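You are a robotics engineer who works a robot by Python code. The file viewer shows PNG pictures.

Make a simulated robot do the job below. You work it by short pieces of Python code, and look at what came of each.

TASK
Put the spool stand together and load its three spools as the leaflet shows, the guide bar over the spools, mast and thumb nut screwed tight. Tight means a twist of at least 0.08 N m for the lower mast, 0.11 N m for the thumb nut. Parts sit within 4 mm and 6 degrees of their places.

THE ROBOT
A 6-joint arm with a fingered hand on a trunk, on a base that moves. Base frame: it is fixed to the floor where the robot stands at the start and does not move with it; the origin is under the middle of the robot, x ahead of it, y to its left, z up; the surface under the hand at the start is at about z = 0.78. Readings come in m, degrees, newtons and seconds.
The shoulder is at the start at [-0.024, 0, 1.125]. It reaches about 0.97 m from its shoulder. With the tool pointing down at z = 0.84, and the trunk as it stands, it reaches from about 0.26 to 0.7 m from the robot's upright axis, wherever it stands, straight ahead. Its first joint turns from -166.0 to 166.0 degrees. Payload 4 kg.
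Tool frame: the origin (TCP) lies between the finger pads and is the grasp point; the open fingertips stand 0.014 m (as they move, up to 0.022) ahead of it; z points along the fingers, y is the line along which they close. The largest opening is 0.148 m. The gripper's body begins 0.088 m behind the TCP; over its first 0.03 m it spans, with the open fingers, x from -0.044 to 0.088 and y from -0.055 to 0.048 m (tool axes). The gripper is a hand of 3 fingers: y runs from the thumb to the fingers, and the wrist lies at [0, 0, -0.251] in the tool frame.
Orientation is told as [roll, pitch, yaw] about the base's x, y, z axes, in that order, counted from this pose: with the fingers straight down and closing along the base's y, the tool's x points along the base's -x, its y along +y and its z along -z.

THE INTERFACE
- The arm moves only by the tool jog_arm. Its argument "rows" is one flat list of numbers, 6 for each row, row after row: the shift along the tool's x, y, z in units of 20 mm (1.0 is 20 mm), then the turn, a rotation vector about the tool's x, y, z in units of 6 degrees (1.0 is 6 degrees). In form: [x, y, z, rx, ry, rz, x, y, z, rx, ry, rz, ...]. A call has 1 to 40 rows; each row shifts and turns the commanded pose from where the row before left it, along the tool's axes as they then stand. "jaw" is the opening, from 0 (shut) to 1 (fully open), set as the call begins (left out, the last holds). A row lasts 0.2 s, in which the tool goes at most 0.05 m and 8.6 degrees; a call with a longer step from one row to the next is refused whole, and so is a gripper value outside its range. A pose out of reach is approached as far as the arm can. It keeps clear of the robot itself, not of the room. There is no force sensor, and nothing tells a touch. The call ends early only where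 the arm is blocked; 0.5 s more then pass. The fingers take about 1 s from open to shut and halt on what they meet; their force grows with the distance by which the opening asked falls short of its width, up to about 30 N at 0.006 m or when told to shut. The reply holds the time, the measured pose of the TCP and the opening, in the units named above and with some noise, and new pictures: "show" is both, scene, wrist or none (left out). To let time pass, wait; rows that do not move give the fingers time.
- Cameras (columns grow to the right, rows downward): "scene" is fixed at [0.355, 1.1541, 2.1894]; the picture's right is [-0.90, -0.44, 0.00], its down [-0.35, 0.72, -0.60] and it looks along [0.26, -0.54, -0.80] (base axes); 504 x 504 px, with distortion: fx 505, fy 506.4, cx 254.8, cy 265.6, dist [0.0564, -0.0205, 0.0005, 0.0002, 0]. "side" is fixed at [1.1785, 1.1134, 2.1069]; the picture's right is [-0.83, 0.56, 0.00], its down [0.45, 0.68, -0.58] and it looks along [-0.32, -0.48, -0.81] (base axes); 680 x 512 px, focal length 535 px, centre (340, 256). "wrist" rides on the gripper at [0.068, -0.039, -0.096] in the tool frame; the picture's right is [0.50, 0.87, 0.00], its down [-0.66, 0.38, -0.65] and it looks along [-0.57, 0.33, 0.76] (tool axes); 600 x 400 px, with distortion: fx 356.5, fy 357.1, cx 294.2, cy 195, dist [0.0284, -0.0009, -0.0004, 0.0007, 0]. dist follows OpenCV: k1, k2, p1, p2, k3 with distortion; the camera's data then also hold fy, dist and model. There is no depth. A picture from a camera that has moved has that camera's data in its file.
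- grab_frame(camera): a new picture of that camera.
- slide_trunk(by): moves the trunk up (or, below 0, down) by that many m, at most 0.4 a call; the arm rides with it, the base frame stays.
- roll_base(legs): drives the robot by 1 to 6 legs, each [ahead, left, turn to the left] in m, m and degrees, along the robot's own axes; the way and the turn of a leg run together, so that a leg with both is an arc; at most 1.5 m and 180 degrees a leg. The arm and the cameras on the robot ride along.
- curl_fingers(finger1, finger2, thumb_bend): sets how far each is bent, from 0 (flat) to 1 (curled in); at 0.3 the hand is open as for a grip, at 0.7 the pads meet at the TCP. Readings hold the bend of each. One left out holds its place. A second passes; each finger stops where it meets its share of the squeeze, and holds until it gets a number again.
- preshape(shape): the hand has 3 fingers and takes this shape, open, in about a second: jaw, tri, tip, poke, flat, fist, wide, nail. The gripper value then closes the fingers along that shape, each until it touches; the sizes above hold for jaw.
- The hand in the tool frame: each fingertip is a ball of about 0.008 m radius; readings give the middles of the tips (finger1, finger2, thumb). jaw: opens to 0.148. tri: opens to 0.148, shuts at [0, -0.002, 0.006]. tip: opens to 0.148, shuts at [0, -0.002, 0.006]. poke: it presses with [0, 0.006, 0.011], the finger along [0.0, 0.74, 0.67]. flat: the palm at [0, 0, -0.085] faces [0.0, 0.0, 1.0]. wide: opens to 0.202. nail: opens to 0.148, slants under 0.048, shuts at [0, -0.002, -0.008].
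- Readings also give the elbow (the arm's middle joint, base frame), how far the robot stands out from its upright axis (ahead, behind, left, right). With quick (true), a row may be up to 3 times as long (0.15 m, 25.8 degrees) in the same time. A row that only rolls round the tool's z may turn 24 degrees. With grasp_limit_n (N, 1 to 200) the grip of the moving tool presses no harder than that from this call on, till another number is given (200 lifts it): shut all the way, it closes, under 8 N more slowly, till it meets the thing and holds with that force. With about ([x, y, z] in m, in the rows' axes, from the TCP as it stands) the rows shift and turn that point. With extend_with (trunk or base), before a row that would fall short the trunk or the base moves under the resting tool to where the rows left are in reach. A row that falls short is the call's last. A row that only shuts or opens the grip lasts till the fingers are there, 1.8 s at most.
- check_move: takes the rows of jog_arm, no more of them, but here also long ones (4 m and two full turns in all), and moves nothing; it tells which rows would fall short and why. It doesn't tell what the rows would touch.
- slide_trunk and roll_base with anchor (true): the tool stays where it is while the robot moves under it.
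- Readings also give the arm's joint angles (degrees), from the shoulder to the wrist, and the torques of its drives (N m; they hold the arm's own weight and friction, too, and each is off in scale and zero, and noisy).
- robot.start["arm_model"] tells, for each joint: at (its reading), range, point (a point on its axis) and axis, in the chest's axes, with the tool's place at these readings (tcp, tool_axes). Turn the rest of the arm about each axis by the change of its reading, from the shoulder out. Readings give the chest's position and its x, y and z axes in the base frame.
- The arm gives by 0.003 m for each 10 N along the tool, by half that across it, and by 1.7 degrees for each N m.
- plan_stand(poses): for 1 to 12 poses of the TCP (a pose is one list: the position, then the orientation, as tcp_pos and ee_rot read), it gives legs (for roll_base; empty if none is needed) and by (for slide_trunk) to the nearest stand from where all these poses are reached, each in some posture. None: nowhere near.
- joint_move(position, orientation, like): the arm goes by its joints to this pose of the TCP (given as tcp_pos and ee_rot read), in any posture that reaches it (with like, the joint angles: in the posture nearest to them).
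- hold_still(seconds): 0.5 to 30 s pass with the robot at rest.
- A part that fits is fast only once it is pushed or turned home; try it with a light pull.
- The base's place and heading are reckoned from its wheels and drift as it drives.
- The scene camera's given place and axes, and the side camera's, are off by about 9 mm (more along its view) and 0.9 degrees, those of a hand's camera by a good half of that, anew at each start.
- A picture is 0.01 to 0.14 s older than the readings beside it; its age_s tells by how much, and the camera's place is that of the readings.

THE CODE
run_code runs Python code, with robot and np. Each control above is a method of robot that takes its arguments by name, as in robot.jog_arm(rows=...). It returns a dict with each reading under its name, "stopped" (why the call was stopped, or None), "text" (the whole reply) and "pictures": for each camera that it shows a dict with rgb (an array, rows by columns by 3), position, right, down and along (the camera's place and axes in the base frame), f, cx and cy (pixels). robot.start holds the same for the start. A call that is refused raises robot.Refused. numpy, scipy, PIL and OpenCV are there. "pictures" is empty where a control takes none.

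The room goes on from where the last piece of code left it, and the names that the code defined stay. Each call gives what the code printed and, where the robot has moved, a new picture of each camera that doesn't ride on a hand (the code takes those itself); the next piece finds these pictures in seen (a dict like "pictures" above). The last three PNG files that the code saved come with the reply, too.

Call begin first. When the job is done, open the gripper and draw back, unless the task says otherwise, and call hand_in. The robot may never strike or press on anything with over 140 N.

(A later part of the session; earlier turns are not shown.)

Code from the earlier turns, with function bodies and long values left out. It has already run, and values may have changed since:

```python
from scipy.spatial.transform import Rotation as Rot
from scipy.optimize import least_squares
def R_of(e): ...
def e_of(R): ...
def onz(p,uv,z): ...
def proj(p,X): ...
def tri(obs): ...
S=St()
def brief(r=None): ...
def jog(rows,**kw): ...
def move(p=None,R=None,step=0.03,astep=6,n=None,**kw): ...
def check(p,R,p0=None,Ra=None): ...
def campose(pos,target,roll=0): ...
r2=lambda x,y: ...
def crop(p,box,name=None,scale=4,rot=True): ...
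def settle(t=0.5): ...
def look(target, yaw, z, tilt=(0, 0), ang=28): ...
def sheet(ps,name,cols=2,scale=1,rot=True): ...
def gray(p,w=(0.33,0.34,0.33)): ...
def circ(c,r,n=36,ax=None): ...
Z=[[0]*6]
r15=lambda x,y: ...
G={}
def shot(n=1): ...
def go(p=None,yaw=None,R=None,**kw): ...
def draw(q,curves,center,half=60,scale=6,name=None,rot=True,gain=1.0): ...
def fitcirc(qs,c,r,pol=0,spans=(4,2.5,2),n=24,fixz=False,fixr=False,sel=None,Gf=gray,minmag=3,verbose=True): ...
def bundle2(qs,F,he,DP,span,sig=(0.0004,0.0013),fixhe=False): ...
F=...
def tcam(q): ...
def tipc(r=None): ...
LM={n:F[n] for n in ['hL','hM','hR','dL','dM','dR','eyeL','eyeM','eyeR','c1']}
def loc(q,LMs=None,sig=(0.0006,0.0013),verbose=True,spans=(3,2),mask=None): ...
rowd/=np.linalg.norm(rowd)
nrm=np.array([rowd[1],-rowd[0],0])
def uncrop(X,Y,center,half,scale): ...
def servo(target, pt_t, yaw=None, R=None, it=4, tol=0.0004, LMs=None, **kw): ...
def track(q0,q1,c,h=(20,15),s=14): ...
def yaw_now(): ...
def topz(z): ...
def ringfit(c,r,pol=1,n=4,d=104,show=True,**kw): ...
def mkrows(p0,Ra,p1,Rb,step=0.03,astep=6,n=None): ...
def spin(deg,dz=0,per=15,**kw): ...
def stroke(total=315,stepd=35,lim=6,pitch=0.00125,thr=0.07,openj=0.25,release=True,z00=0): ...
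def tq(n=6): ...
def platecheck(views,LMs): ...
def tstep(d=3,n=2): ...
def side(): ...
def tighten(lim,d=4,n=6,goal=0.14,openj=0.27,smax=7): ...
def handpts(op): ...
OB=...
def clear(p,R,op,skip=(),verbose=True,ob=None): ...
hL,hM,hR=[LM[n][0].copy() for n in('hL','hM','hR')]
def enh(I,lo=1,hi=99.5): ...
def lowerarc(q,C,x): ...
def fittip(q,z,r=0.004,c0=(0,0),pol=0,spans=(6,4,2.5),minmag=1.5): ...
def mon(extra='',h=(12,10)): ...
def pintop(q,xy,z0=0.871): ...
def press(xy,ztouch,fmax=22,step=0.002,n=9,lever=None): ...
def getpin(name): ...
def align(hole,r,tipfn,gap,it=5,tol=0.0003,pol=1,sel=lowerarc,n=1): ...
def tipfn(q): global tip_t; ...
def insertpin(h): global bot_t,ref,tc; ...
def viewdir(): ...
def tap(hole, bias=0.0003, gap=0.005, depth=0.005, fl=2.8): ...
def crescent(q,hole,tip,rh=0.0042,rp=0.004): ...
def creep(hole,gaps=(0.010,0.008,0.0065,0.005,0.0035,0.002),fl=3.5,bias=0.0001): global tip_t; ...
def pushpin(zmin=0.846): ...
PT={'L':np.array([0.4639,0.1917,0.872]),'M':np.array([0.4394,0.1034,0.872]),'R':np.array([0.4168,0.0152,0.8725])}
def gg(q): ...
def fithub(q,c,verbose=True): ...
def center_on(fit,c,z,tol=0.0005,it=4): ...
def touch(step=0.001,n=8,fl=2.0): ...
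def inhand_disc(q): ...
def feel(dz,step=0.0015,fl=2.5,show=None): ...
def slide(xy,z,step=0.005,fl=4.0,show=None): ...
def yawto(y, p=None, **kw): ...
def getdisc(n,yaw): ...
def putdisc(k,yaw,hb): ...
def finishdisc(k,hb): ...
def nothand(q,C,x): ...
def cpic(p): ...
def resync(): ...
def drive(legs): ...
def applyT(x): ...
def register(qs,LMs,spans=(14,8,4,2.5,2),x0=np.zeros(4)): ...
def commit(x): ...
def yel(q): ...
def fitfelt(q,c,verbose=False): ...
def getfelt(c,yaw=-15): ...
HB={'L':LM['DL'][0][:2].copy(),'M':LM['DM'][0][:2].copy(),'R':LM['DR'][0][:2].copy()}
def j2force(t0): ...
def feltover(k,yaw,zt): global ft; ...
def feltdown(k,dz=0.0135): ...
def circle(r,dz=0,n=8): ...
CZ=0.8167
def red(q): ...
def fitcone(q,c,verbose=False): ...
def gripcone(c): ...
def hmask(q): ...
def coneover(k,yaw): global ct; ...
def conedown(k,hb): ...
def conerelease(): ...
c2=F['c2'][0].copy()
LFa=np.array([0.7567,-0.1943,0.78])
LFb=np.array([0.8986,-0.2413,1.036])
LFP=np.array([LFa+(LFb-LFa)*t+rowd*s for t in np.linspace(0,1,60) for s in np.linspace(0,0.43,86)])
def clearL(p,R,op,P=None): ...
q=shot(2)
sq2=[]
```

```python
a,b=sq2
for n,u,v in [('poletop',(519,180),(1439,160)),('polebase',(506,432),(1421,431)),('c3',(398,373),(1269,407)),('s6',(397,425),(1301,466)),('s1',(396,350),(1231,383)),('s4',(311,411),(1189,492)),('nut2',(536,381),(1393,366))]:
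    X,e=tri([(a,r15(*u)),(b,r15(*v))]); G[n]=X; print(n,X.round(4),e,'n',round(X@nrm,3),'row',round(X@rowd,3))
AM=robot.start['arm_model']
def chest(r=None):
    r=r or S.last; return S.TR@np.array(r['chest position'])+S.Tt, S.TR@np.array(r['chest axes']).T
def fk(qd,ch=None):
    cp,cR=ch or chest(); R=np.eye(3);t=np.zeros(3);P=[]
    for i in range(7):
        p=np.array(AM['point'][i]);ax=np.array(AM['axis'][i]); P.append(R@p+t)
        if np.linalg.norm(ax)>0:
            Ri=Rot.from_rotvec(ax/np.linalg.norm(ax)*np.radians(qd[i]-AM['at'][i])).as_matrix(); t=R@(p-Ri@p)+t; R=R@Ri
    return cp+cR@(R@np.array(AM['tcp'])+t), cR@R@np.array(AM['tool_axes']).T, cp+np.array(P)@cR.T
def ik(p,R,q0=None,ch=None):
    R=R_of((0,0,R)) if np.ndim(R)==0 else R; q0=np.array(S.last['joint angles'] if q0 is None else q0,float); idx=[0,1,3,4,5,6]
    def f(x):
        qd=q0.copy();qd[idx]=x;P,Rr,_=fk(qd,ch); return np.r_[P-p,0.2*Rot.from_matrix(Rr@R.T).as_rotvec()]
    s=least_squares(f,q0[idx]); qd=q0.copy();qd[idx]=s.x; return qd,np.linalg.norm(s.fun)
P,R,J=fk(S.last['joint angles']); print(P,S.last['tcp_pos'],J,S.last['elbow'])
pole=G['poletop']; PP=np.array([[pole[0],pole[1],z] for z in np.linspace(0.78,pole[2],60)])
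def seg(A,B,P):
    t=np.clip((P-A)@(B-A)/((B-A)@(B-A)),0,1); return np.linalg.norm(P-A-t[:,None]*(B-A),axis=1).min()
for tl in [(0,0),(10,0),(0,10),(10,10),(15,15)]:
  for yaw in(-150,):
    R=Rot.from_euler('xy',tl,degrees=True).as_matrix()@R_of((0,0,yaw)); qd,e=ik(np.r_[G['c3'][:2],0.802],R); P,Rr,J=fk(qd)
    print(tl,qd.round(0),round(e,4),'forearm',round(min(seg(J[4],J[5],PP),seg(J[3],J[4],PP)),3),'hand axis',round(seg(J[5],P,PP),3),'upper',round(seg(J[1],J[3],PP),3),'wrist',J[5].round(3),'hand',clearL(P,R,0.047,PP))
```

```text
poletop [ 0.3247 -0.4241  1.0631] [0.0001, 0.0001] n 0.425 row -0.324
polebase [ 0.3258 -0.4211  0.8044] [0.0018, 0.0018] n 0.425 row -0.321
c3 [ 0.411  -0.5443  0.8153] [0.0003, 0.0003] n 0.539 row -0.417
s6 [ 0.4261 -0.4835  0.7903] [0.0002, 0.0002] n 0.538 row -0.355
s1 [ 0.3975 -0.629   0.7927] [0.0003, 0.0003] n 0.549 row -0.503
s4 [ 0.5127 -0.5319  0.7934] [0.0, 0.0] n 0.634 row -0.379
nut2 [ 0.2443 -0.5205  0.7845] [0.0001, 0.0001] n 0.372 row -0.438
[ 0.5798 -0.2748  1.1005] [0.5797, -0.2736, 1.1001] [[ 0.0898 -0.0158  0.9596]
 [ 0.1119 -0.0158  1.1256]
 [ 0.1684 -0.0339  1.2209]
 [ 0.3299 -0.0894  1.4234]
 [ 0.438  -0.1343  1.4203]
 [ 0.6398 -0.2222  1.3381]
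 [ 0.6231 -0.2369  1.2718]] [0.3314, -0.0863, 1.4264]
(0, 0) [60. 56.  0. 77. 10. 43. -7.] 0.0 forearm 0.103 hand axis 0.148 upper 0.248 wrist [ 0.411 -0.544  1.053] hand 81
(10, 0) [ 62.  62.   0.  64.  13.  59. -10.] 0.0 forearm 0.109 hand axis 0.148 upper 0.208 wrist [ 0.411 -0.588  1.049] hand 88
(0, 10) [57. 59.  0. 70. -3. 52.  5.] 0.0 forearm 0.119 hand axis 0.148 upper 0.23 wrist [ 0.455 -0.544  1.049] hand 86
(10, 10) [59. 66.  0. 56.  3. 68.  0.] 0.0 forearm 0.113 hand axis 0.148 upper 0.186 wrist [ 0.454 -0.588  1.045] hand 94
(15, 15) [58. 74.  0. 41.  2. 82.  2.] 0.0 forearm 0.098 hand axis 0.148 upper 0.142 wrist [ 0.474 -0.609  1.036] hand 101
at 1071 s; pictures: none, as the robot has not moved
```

```python
c3=np.r_[G['c3'][:2],CZ]
go((0.55,-0.33,1.14),-150,jaw=0.29); S.yaw=-150; go((0.47,-0.52,1.14),-135); S.yaw=-135
print([clearL(np.r_[c3[:2],z],-135,0.047,PP) for z in(1.1,1.0,0.9,0.81)])
go(np.r_[c3[:2],1.10]); go(np.r_[c3[:2],0.93],step=0.02); go(np.r_[c3[:2],0.86],step=0.012); settle(); brief(); print(S.last['joint torques']); q=shot(2)
draw(q,[circ(c3,0.0044),circ(np.r_[c3[:2],0.792],0.04,60)],(300,200),(300,200),2,'w.png')
```

```text
[108, 82, 82, 82]
t 1079.7 p [0.4093, -0.5442, 0.859] e [0.1, -0.1, -135.4] op 0.0435 q [60.8, 50.6, 0.0, 77.7, 8.8, 48.2, -20.9] stop None
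[2.94, -25.35, 0.22, -6.25, 0.0, 0.01, 0.01]
at 1080 s; pictures: scene, side, w.png
```

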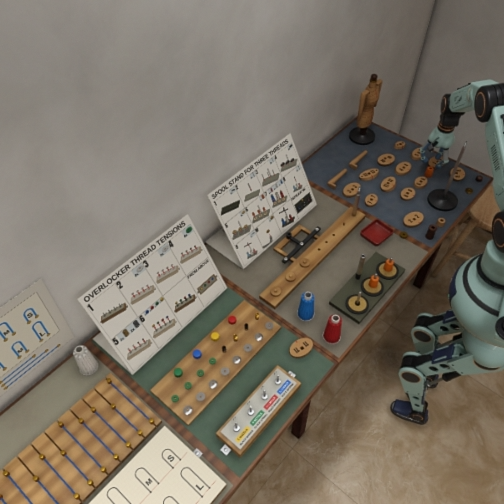

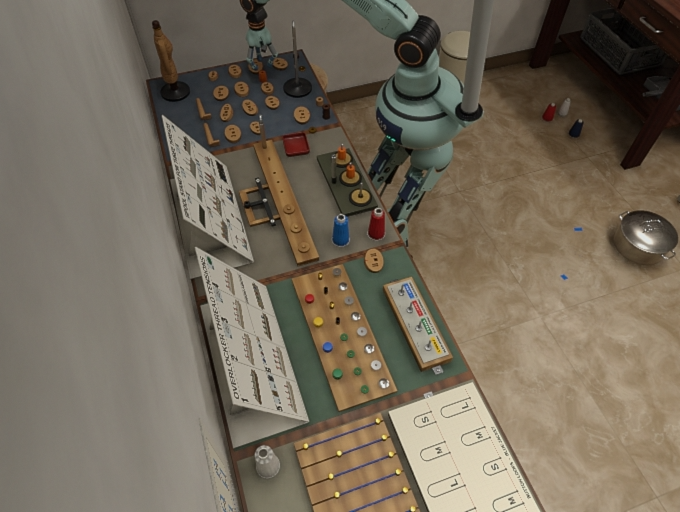

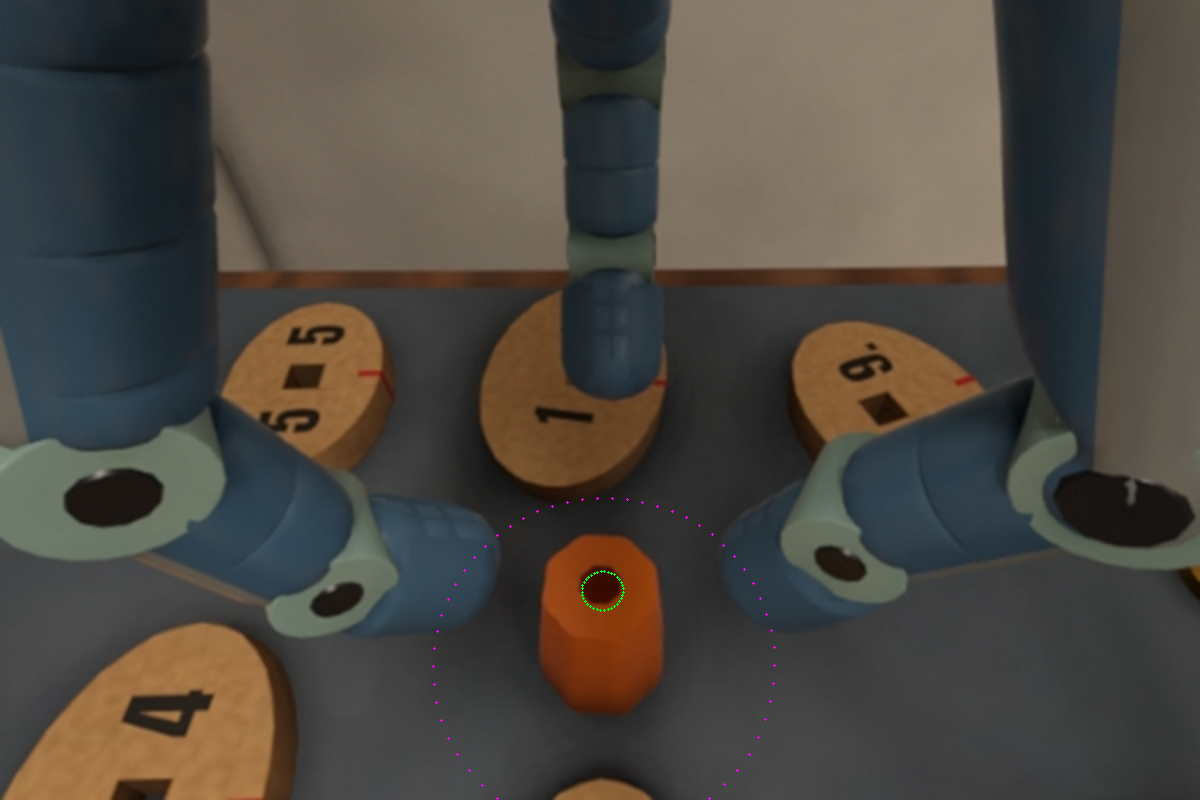

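```python
import inspect
def gripcone(c,zg=0.802):
    settle(); q=shot(2); h=fitcone(q,np.r_[c[:2],CZ],True); draw(q,[circ(h,0.0044)],(294,130),(130,120),2,'w.png')
    def isbore(q,h):
        u=proj(q,circ(h,0.002,8)).round().astype(int); w=proj(q,circ(h,0.008,8)).round().astype(int); a,b=np.median(q['rgb'][u[:,1],u[:,0]],0),np.median(q['rgb'][w[:,1],w[:,0]],0); return a[0]<0.75*b[0] and b[0]>1.7*b[1]
    assert isbore(q,h)
    q,h=center_on(fitcone,h,0.838); assert isbore(q,h)
    go(np.r_[(S.p+S.off)[:2],zg],step=0.008); settle(); a=shot(); h=fitcone(a,h); print('z',a['P'][2],'off',(a['R'].T@(h-a['P'])*1000).round(1)); assert isbore(a,h)
    jog(Z*5,jaw=0,grasp_limit_n=7); settle(); b=shot(); print(S.last['opening'],S.last['fingertips'])
    move(S.p+[0,0,0.018],step=0.004); settle(); c=shot();print(S.last['opening'],S.last['fingertips'])
    zt=b['P'][2]-CZ; ct=fitcone(tcam(c),np.r_[0,0,zt],True)
    sheet([draw(tcam(k),[circ(ct,0.0044),circ(ct+[0,0,0.036],0.0155)],(294,170),(90,100),2) for k in (a,b,c)],'w3.png',cols=3); return ct
ct=gripcone(c3,0.806); assert 0.021<S.last['opening']<0.031
go(np.r_[c3[:2],0.95],step=0.015); go(np.r_[c3[:2],1.12]); go((0.47,-0.52,1.14)); go((0.55,-0.33,1.14)); go((0.52,0.0,1.05))
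ok=coneover('L',-75)
```

```text
circle [ 0.4111 -0.5457  0.8167  0.0044] rms px 0.16 n 32
 err [-2.4 -1.1 -2.1]
 err [-1.5 -0.5  0.2]
 err [ 0.4  0.6 -0.5]
 err [-0.1 -0.5  0.9]
z 0.8043214081924457 off [  1.3  -1.5 -12.4]
0.0255 [[0.018, 0.0098, 0.0063], [-0.0182, 0.0098, 0.005], [0.0006, -0.0199, 0.0048]]
0.0258 [[0.018, 0.0098, 0.0063], [-0.0182, 0.0098, 0.005], [0.0006, -0.0199, 0.0048]]
  circle [-0.0001  0.0011 -0.0124  0.0044] rms px 0.2 n 32
  clear mm {}
  loc ['eyeL', 'eyeM', 'mast', 'DL', 'DM', 'FL', 'FM'] [-0.86  1.07  0.51] [-0.03 -0.01 -0.04] rms 0.45
  circle [ 0.      0.0014 -0.0124  0.0044] rms px 0.2 n 32
  loc ['eyeL', 'eyeM', 'mast', 'FL'] [-0.27  0.83 -0.16] [-0.06 -0.06 -0.02] rms 0.41
 err mm [ 1.76 -1.49 -0.31]
  loc ['eyeL', 'eyeM', 'mast', 'FL'] [-1.6   0.52 -0.57] [-0.03  0.   -0.03] rms 0.45
 err mm [ 1.34 -0.59  0.13]
  loc ['eyeL', 'eyeM', 'mast', 'FL'] [-1.15  0.43  0.38] [-0.1  -0.02  0.01] rms 0.4
 err mm [-0.07 -0.11  0.64]
 feel [(0.8979, 0.4), (0.8976, 0.1), (0.8957, -0.0), (0.8952, 1.0), (0.8931, -0.6), (0.8911, -0.4), (0.8902, -0.8), (0.8873, -0.9)]
True
at 1114 s; pictures: scene, side, w3.png, w.png
```

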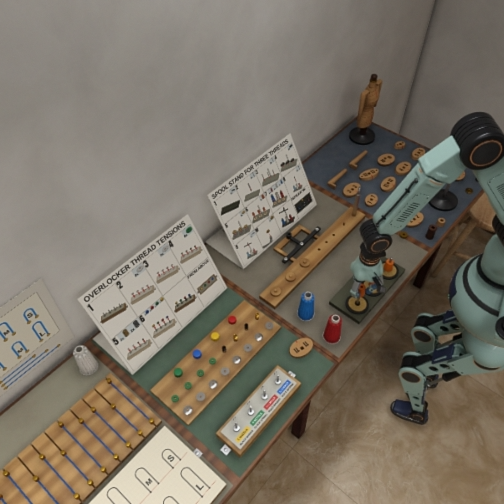

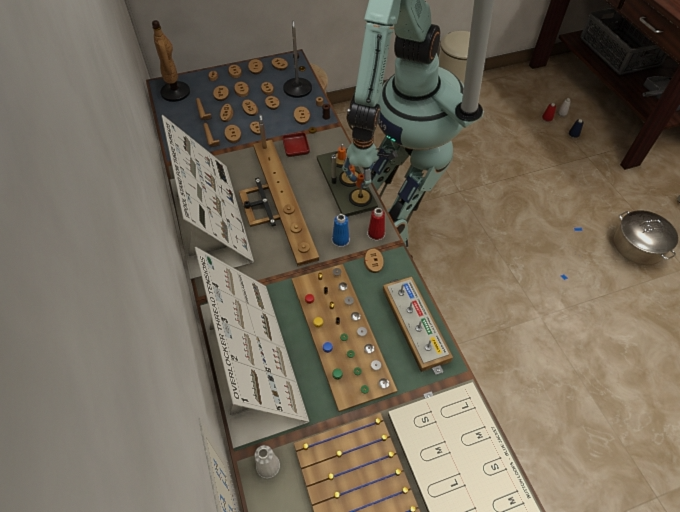

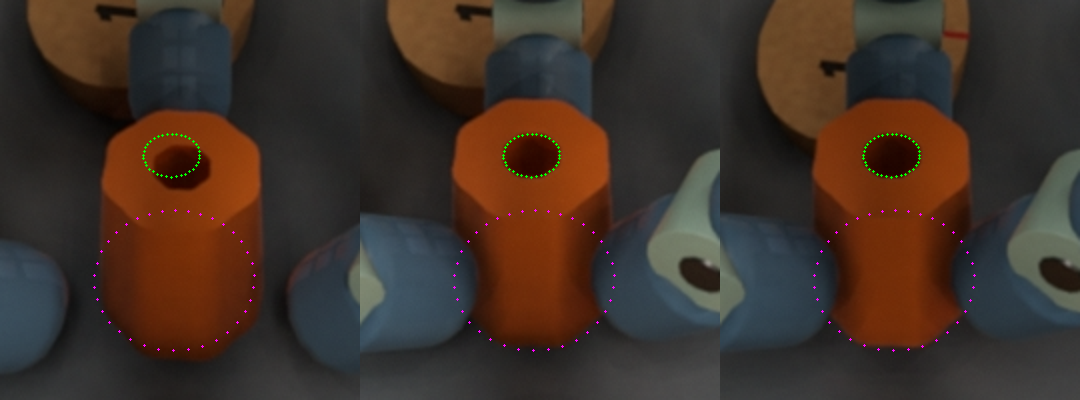

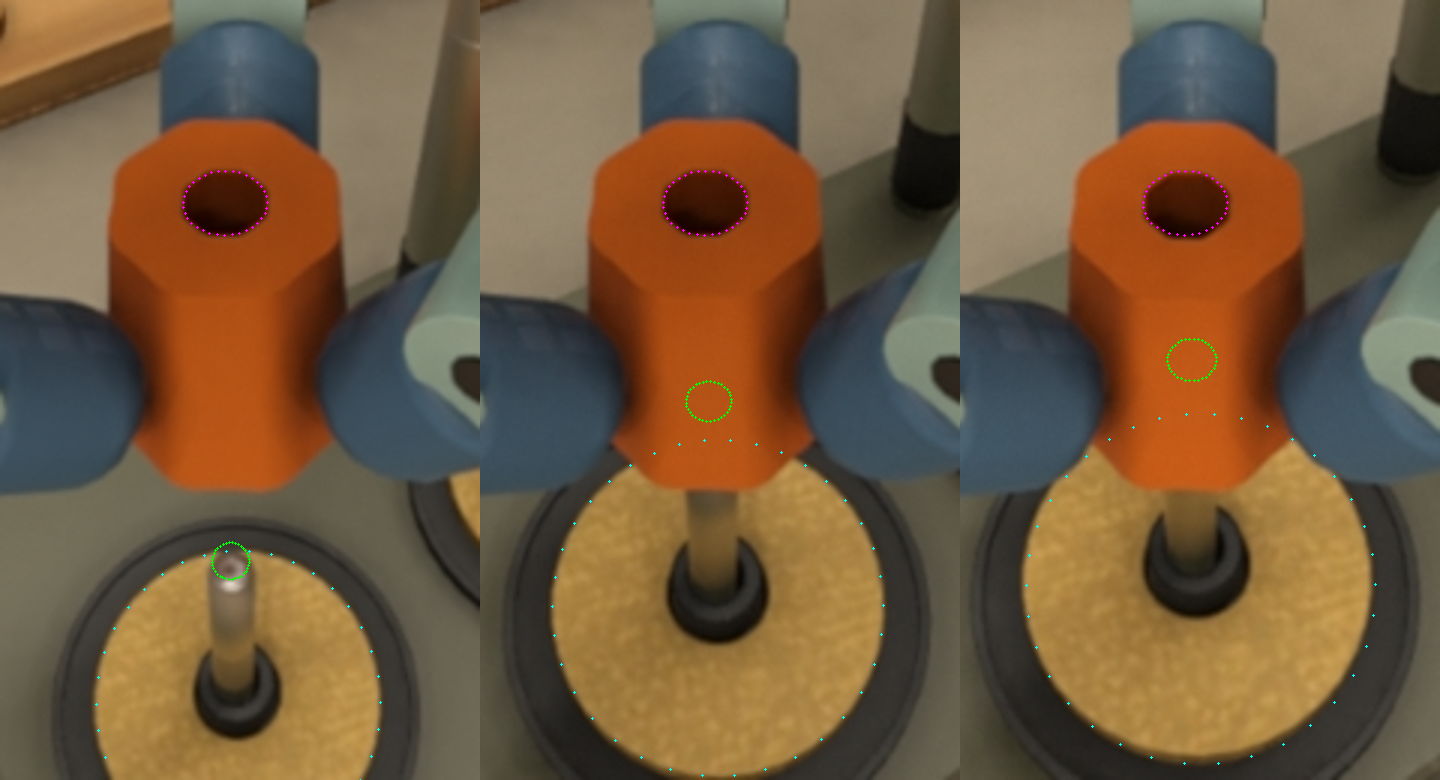

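```python
base=(S.p+S.off)[:2]+0.7*(hL[:2]-PT['L'][:2])
slide(base,0.842,step=0.005,fl=7); sh=[]; feel(0.012,step=0.001,fl=5,show=sh); print('z',sh[-1]['P'][2]+0.0124-0.036)
conerelease(); jog(Z*2,jaw=1)
sp=[]
for T,yaw,z,ang in [((0.55,0.31,0.84),-30,1.0,35),((0.55,0.31,0.84),50,1.0,35),((0.44,0.10,0.84),-125,1.0,42)]:
    p,R=look(T,yaw,z,(0,0),ang); yawto(yaw,p); settle(); sp.append(loc(shot(2)))
sheet(sp,'w.png',scale=1.4)
```

```text
slide [(0.884, 1.4, -0.2, -0.1), (0.869, -0.9, 0.0, -0.1), (0.856, -2.1, 0.1, -0.1), (0.8427, -3.2, -0.0, -0.1)]
 feel [(0.8413, 0.5), (0.8402, -0.1), (0.8399, -0.6), (0.8386, 0.3), (0.8385, 3.9), (0.8382, 4.9), (0.8375, 7.3)]
z 0.8133735048080886
  loc ['DL', 'FL'] [-1.55  0.78 -0.18] [ 0.05  0.03 -0.02] rms 0.56
  no landmarks
  loc ['mast', 'DL', 'DM', 'DR', 'FL', 'FM', 'FR'] [-1.13  0.9   0.67] [ 0.03  0.12 -0.01] rms 0.44
at 1141 s; pictures: scene, side, w.png
```

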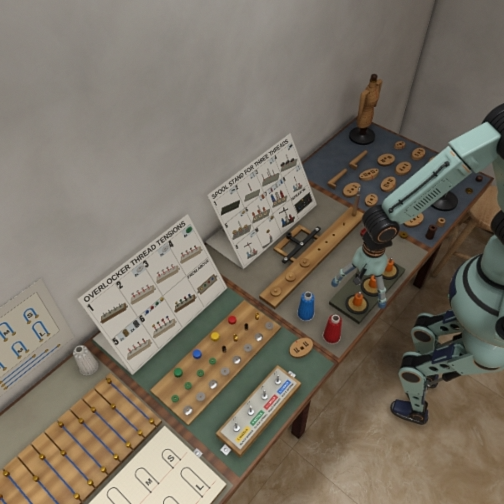

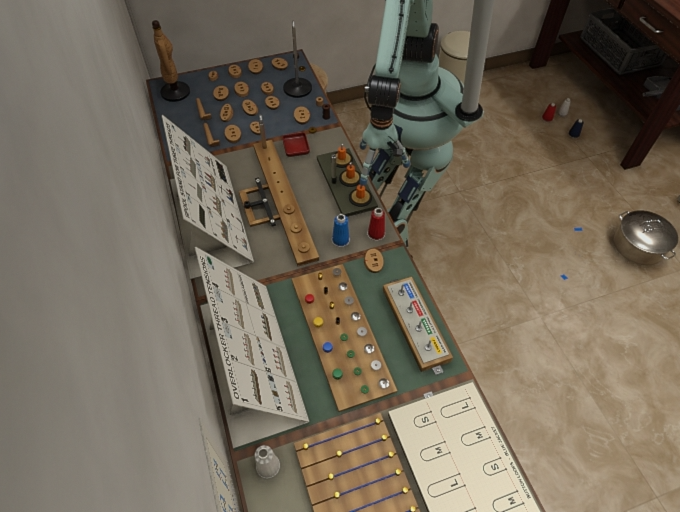

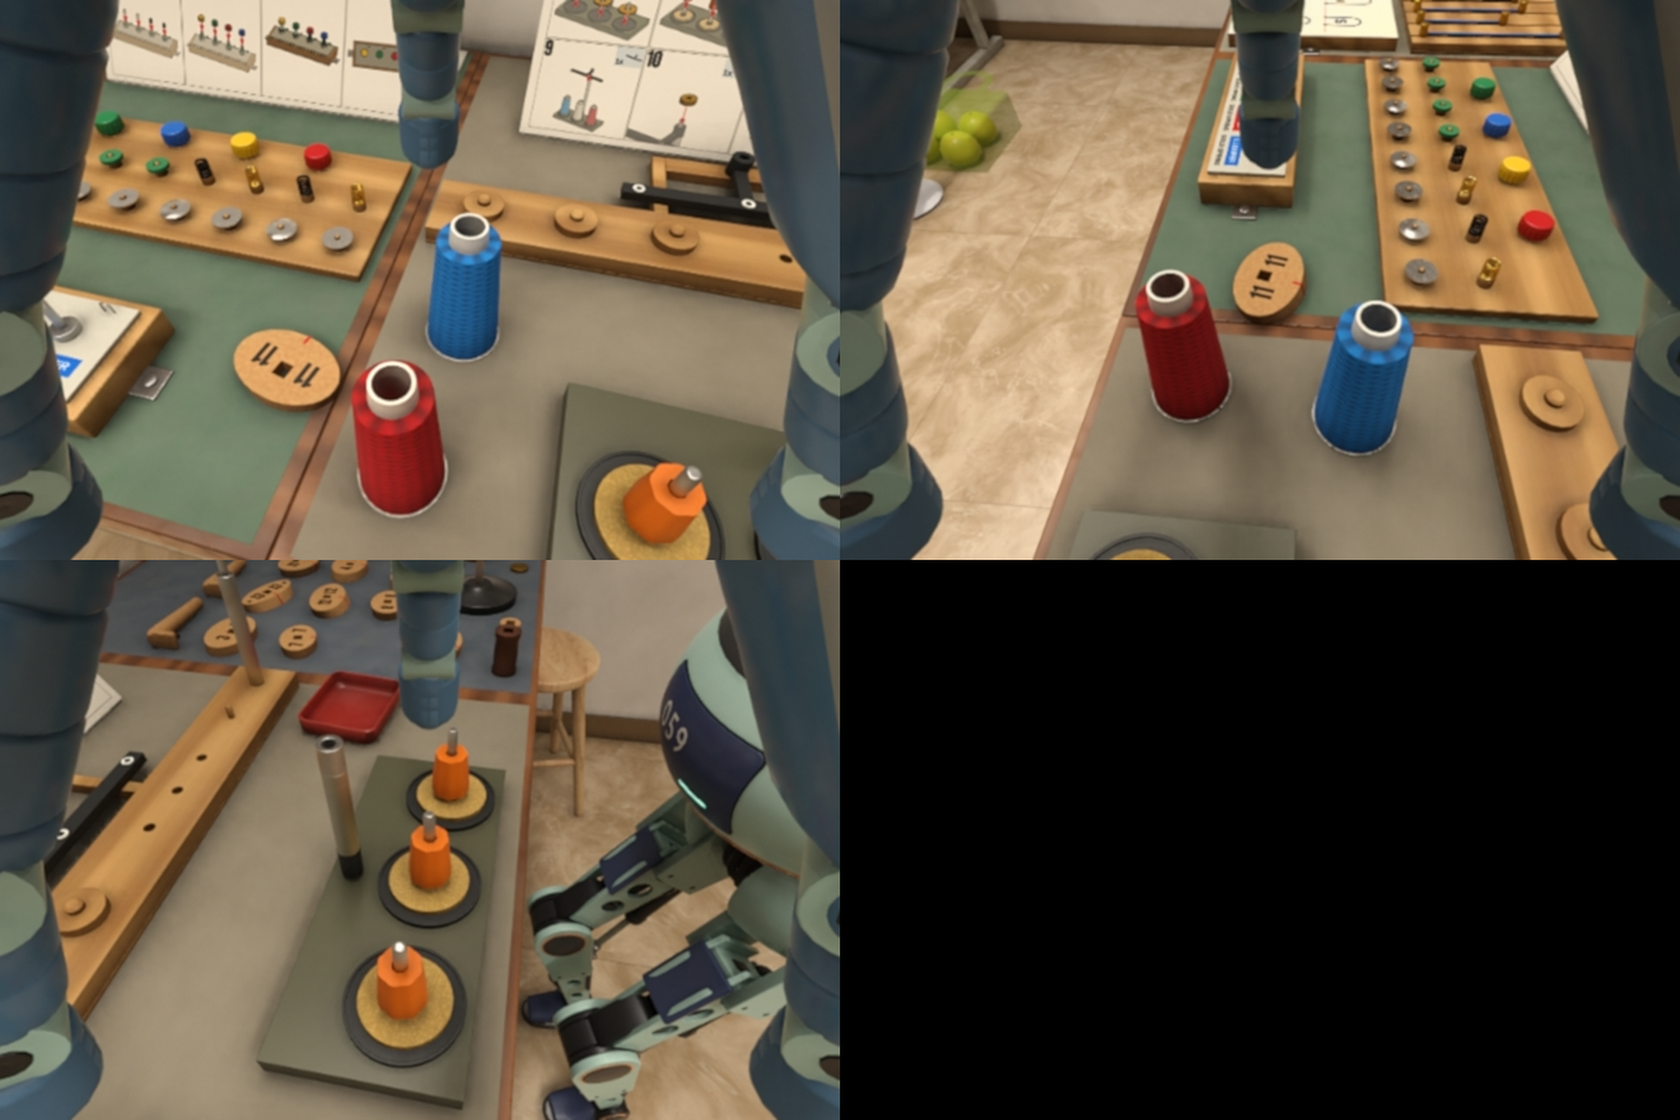

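```python
r14=lambda x,y:(599-((x%840)+0.5)/1.4+0.5,399-((y%560)+0.5)/1.4+0.5)
SP={}
for n,u,v in [('red',(391,381),(1169,286)),('blue',(468,227),(1378,316))]:
    X,e=tri([(sp[0],r14(*u)),(sp[1],r14(*v))]); x=fitcirc(sp[:2],X,0.009,pol=1,n=36); SP[n]=x
SZ=np.mean([SP[n][2] for n in SP]); SR=np.mean([SP[n][3] for n in SP]); print(SZ,SR)
def fitspool(q,c,verbose=False): return fitcirc([q],c,SR,pol=1,spans=(6,4,2.5,2),n=36,fixz=True,fixr=True,minmag=4,verbose=verbose)[:3]
def gripspool(c,zg=0.856):
    settle(); q=shot(2); h=fitspool(q,np.r_[c[:2],SZ],True); draw(q,[circ(h,SR)],(294,130),(130,120),2,'w.png')
    def isbore(q,h):
        u=proj(q,circ(h,0.005,8)).round().astype(int); w=proj(q,circ(h,SR+0.0013,8)).round().astype(int); a,b=np.median(gray(q)[u[:,1],u[:,0]]),np.median(gray(q)[w[:,1],w[:,0]]); print(' bore',a,b); return a<0.65*b
    assert isbore(q,h)
    q,h=center_on(fitspool,h,0.905,tol=0.0007); assert isbore(q,h)
    go(np.r_[(S.p+S.off)[:2],zg],step=0.008); settle(); a=shot(); h=fitspool(a,h); print('z',a['P'][2],'off',(a['R'].T@(h-a['P'])*1000).round(1)); assert isbore(a,h)
    jog(Z*5,jaw=0,grasp_limit_n=10); settle(); b=shot(); print(S.last['opening'],S.last['fingertips'])
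    move(S.p+[0,0,0.018],step=0.004); settle(); c=shot();print(S.last['opening'],S.last['fingertips'])
    zt=b['P'][2]-SZ; ct=fitspool(tcam(c),np.r_[0,0,zt],True)
    sheet([draw(tcam(k),[circ(ct,SR),circ(ct+[0,0,0.105],0.028)],(294,160),(120,150),2) for k in (a,b,c)],'w.png',cols=3); return ct
OB.pop('red'); OB['blue']=(SP['blue'][:2],0.03,0.02,0.78,0.886)
for y in(-90,-60,-30): clear(np.r_[SP['red'][:2],0.856],y,0.065)
yawto(-90,np.r_[SP['red'][:2],1.0],jaw=0.44); go(np.r_[SP['red'][:2],0.925],step=0.02)
st=gripspool(SP['red'])
```

```text
circle [0.4979 0.3282 0.8905 0.0091] rms px 0.22 n 72
  circle [0.6044 0.2861 0.8907 0.0091] rms px 0.23 n 72
0.8905754004045071 0.009092031272505699
  clear mm {}
  clear mm {'blue': 28}
  clear mm {'blue': 34}
  circle [0.4986 0.3272 0.8906 0.0091] rms px 0.21 n 36
 bore 71.29 204.52500000000003
 err [ 1.3 -0.6  1.3]
 err [1.  0.3 0. ]
 err [ 0.1 -0.3 -0.2]
 bore 74.805 190.53
z 0.8551978560543053 off [ -1.2   0.3 -35.4]
 bore 64.64500000000001 131.86
0.0418 [[0.0241, 0.0124, 0.0042], [-0.0249, 0.0134, 0.005], [0.0005, -0.0268, 0.0045]]
0.041 [[0.0229, 0.0137, 0.0065], [-0.0249, 0.0134, 0.005], [0.0005, -0.0268, 0.0045]]
  circle [-0.0003  0.0002 -0.0353  0.0091] rms px 0.5 n 36
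at 1155 s; pictures: scene, side, w.png
```

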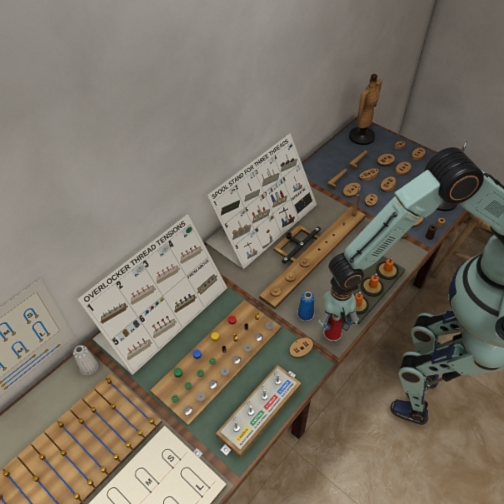

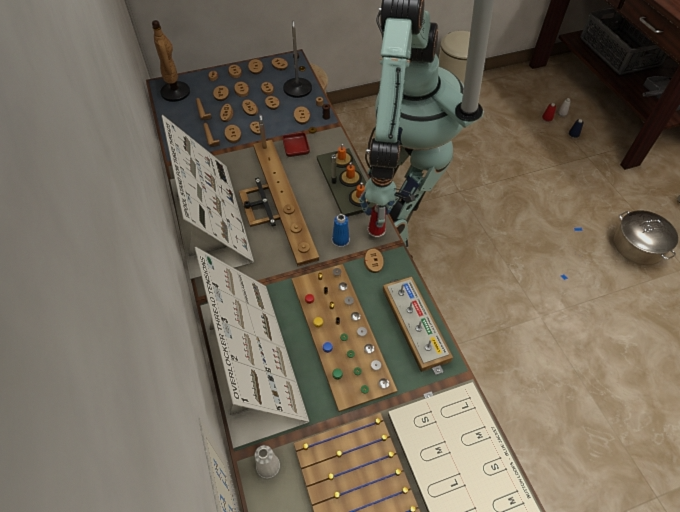

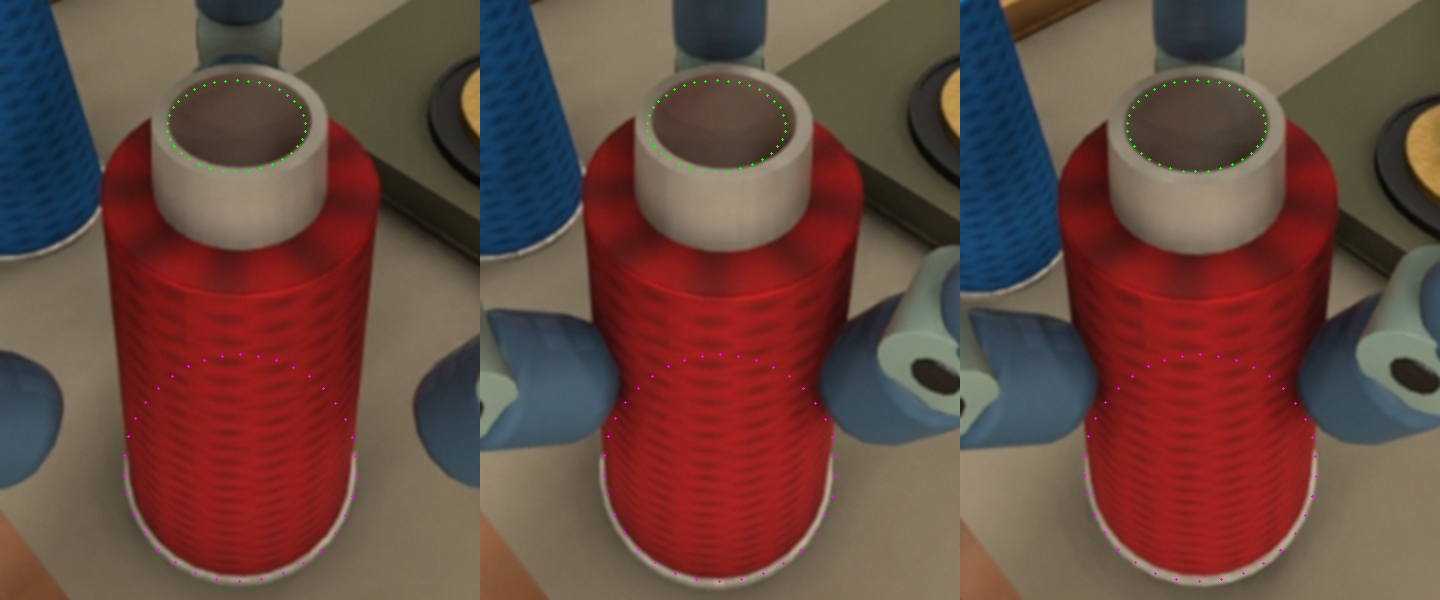

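```python
def spoolover(k,yaw):
    global st
    go(np.r_[(S.p+S.off)[:2],1.03],step=0.02); yawto(yaw,np.r_[PT[k][:2],1.03],step=0.025); clear(np.r_[HB[k],0.884],yaw,0.062,['pin'+k])
    settle(); q0=loc(shot(2)); st=fitspool(tcam(q0),st,True)
    bt=fitcirc([tcam(q0)],st+[0,0,0.109],0.0285,pol=-1,spans=(5,3,2),n=48,fixz=True,fixr=True,sel=lambda q,C,x:lowerarc(q,C,x)&nothand2(q0,C))[:3]
    c=0.5*(PT[k][:2]+HB[k]); q=servo(np.r_[c,0.882],np.r_[0.5*(st[:2]+bt[:2]),bt[2]],step=0.012,tol=0.0008,it=3)
    zc=0.809+bt[2]
    ok=slide((S.p+S.off)[:2],zc+0.008,step=0.005,fl=4); sh=[q0,q]
    if ok: feel(0.016,step=0.001,fl=3.5,show=sh)
    else: sh.append(shot())
    print('bottom z',sh[-1]['P'][2]+bt[2])
    sheet([draw(j,[j['P']+circ(st,SR)@j['R'].T,j['P']+circ(bt,0.0285)@j['R'].T,circ(LM['F'+k][0],0.029)],(294,160),(110,160),2) for j in [q0,q,sh[-1]]],'w.png',cols=3); return ok
def nothand2(q,C):
    u=np.clip(proj(tcam(q),C).astype(int),0,[599,399]); return u[:,1]<95
ok=spoolover('R',-60)
```

```text
clear mm {}
  no landmarks
  circle [-0.0005  0.0004 -0.0353  0.0091] rms px 0.48 n 36
  circle [-0.0011  0.0008  0.0737  0.0285] rms px 0.38 n 23
  loc ['eyeR'] [ 0.09 -0.4   0.28] [-0.02 -0.02 -0.03] rms 0.18
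 err mm [-0.82  0.81 -1.19]
  loc ['eyeR'] [-0.15 -0.26 -0.12] [-0.01  0.02 -0.02] rms 0.2
 err mm [-0.88 -0.02  0.52]
  loc ['eyeR'] [-0.26  0.03 -0.46] [ 0.01  0.05 -0.  ] rms 0.23
 err mm [ 0.01  0.19 -0.03]
 slide [(0.9502, 0.3, -0.5, -0.1), (0.9364, -1.6, 0.0, -0.1), (0.9208, -2.7, 0.1, -0.0), (0.9052, -7.9, 0.0, 0.0), (0.8919, -6.7, -0.4, -0.1)]
 feel [(0.8898, -0.6), (0.8883, -0.6), (0.8869, 0.9), (0.8874, -1.2), (0.8851, -0.9), (0.8841, -1.8), (0.8826, -1.5), (0.8817, 0.7), (0.8815, 5.2)]
bottom z 0.9555797295580378
at 1177 s; pictures: scene, side, w.png
```

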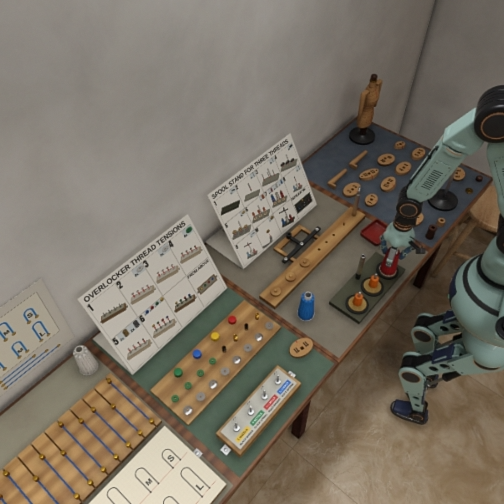

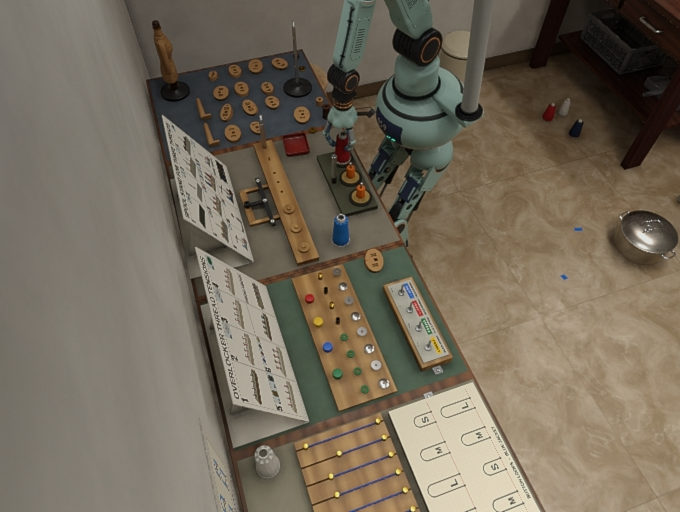

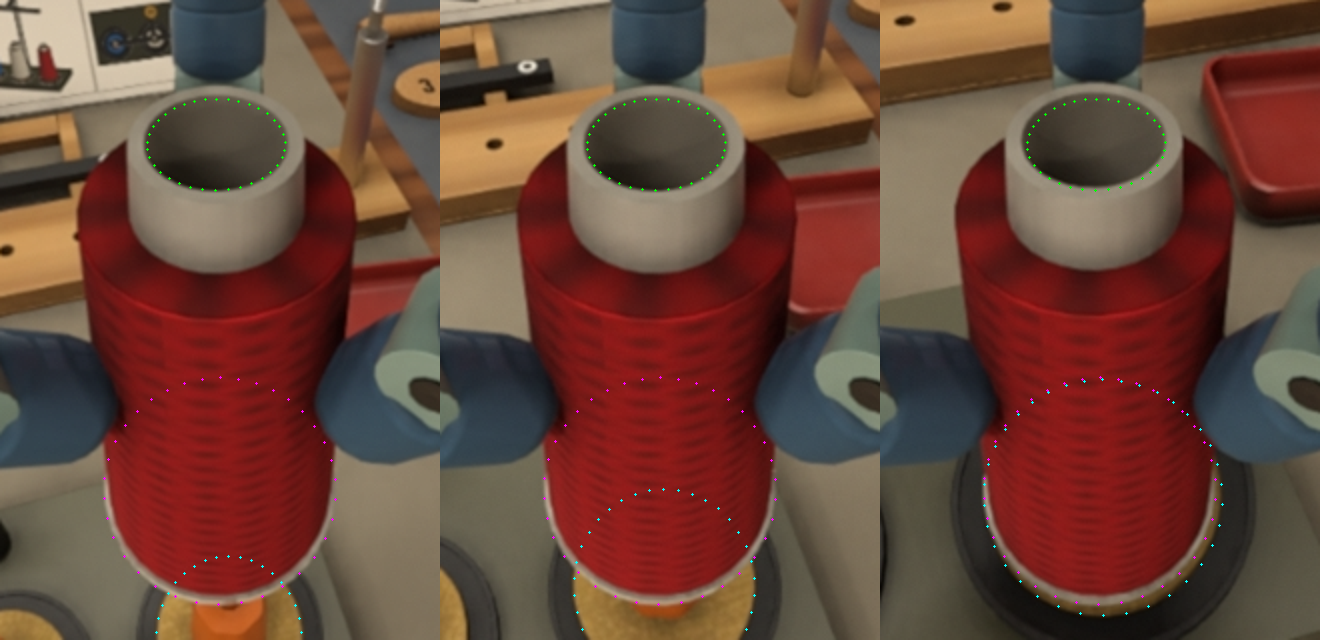

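```python
def spoolrelease():
    move(S.p+[0,0,0.001]); jog(Z*3,jaw=0.40); settle(); q=loc(shot(2)); move(S.p+[0,0,0.06],step=0.012); go(np.r_[(S.p+S.off)[:2],1.0],step=0.02); return q
q=spoolrelease(); OB['red']=(hR[:2],0.03,0.02,0.808,0.919)
for k in('FR','DR'): LM.pop(k)
OB.pop('blue')
yawto(-45,np.r_[SP['blue'][:2],1.0],jaw=0.44); go(np.r_[SP['blue'][:2],0.925],step=0.02)
st=gripspool(SP['blue']); assert 0.036<S.last['opening']<0.048
PT['L']=PT['L']; ok=spoolover('L',-75)
```

```text
loc ['eyeM', 'eyeR'] [-0.05  0.16 -0.14] [0.01 0.02 0.01] rms 0.31
  circle [0.6043 0.2848 0.8906 0.0091] rms px 0.18 n 36
 bore 61.16000000000001 201.7
 err [ 1.3 -1.7 -0.9]
 err [-0.2 -0.1  0.4]
 bore 74.34 190.85500000000002
z 0.8551072024643125 off [  1.2  -0.1 -35.5]
 bore 82.17500000000001 157.36
0.0417 [[0.0244, 0.0147, 0.0054], [-0.0222, 0.012, 0.0047], [-0.0001, -0.0283, 0.004]]
0.0417 [[0.0241, 0.0132, 0.0052], [-0.0222, 0.012, 0.0047], [-0.0001, -0.0283, 0.004]]
  circle [ 0.0009 -0.0009 -0.0357  0.0091] rms px 0.45 n 36
  clear mm {}
  loc ['DM', 'FM'] [-0.61 -0.44  0.19] [-0.02  0.03 -0.01] rms 0.35
  circle [ 0.0008 -0.0008 -0.0357  0.0091] rms px 0.44 n 36
  circle [ 0.0002 -0.0004  0.0733  0.0285] rms px 0.4 n 26
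  loc ['eyeL', 'mast', 'DM', 'FM'] [-1.47  0.42  0.19] [-0.06  0.02 -0.03] rms 0.42
 err mm [0.01 2.54 0.79]
  loc ['eyeL', 'mast', 'DM', 'FM'] [-1.13  0.2   1.21] [-0.12  0.02 -0.04] rms 0.45
 err mm [-0.1   0.14  0.36]
 slide [(0.9506, -1.4, 0.1, -0.0), (0.9361, -2.2, 0.1, -0.0), (0.921, -1.4, -0.2, -0.1), (0.9053, -2.1, 0.2, -0.1), (0.8906, -5.2, -0.2, -0.0)]
 feel [(0.8888, -0.3), (0.8879, 1.4), (0.886, 0.2), (0.8861, 1.2), (0.8846, 0.2), (0.8823, -0.4), (0.8835, -0.3), (0.8835, 0.1), (0.883, 6.8)]
bottom z 0.9555504732818602
at 1218 s; pictures: scene, side, w.png
```

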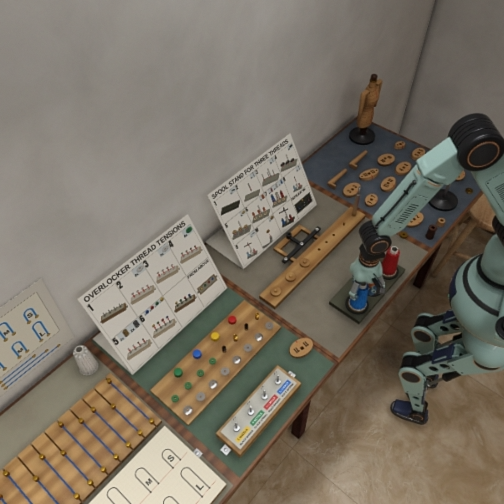

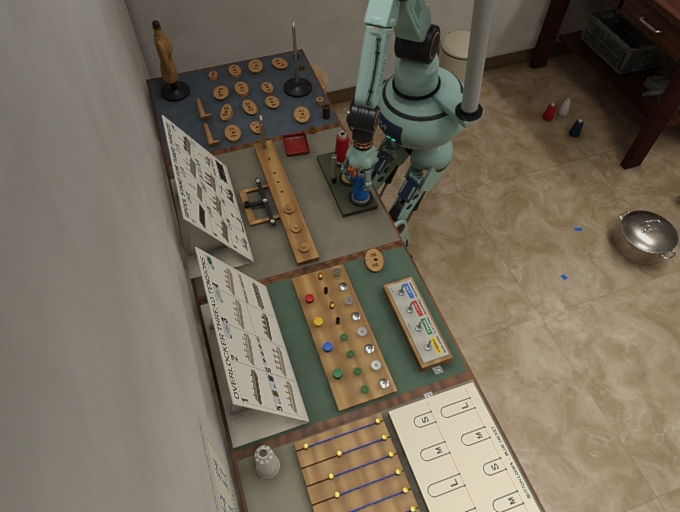

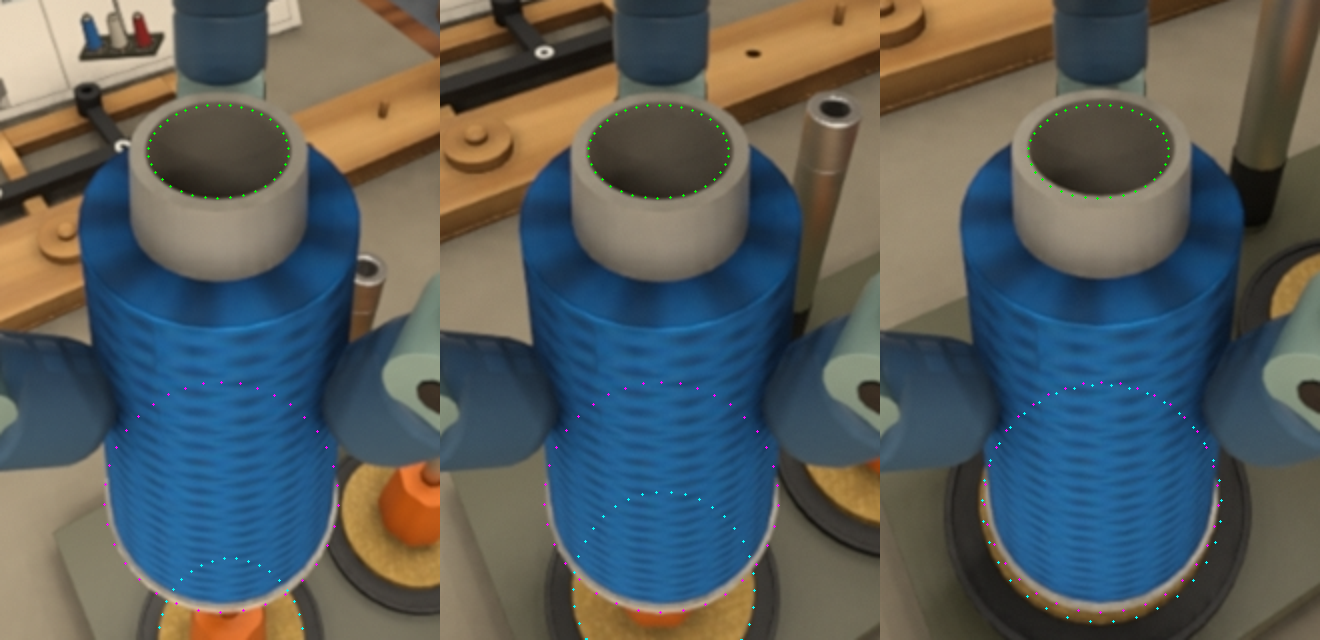

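```python
q=spoolrelease(); OB['blue']=(hL[:2],0.03,0.02,0.808,0.919); jog(Z*2,jaw=1)
for k in('FL','DL'): LM.pop(k)
qs=[]
for T,yaw,z,ang in [((0.45,0.10,0.88),-45,1.04,25),((0.45,0.10,0.88),-130,1.04,32),((0.45,0.10,0.88),35,1.04,32)]:
    p,R=look(T,yaw,z,(0,0),ang); yawto(yaw,p); settle(); qs.append(loc(shot(2)))
for k,h in(('TL',hL),('TR',hR)):
    x=fitcirc(qs,np.r_[h[:2],0.919],SR,pol=1,n=36,spans=(6,4,2),sel=nothand); print(k,'off the pin axis mm',((x[:2]-h[:2])*1000).round(1)); LM[k]=[x[:3],x[3],1]
sheet(qs,'w2.png')
p,R=campose((0.40,0.28,1.22),(0.45,1.1,0.55)); print(p,e_of(R),check(p,R).split('\n')[0]); yawto(50,(0.41,0.33,1.12)); go(p,R=R); settle(); fl=shot(); brief(); crop(fl,(0,0,600,400),'w.png',2)
```

```text
loc ['eyeL', 'eyeM'] [ 0.09 -0.01  0.16] [-0.02 -0.01  0.01] rms 0.33
  loc ['mast', 'DM', 'FM'] [-1.42 -0.68  0.87] [-0.06  0.04  0.01] rms 0.29
  loc ['mast', 'DM', 'FM'] [-0.06  0.07  1.04] [0.   0.16 0.  ] rms 0.31
  loc ['mast', 'DM', 'FM'] [-0.13 -0.77  1.37] [ 0.01  0.11 -0.01] rms 0.44
  circle [0.4623 0.1914 0.9189 0.0092] rms px 0.3 n 65
TL off the pin axis mm [-1.4 -0.1]
  circle [0.4141 0.0151 0.9191 0.0092] rms px 0.24 n 107
TR off the pin axis mm [-1.3  1.3]
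[0.4066 0.3753 1.1379] [ 4.9932 -8.5208 56.0726] every row is in reach
t 1238.6 p [0.4094, 0.3732, 1.1386] e [5.2, -8.5, 55.8] op 0.1476 q [-53.0, 7.9, 0.0, 99.6, -0.5, 59.9, -93.6] stop None
at 1239 s; pictures: scene, side, w2.png, w.png
```

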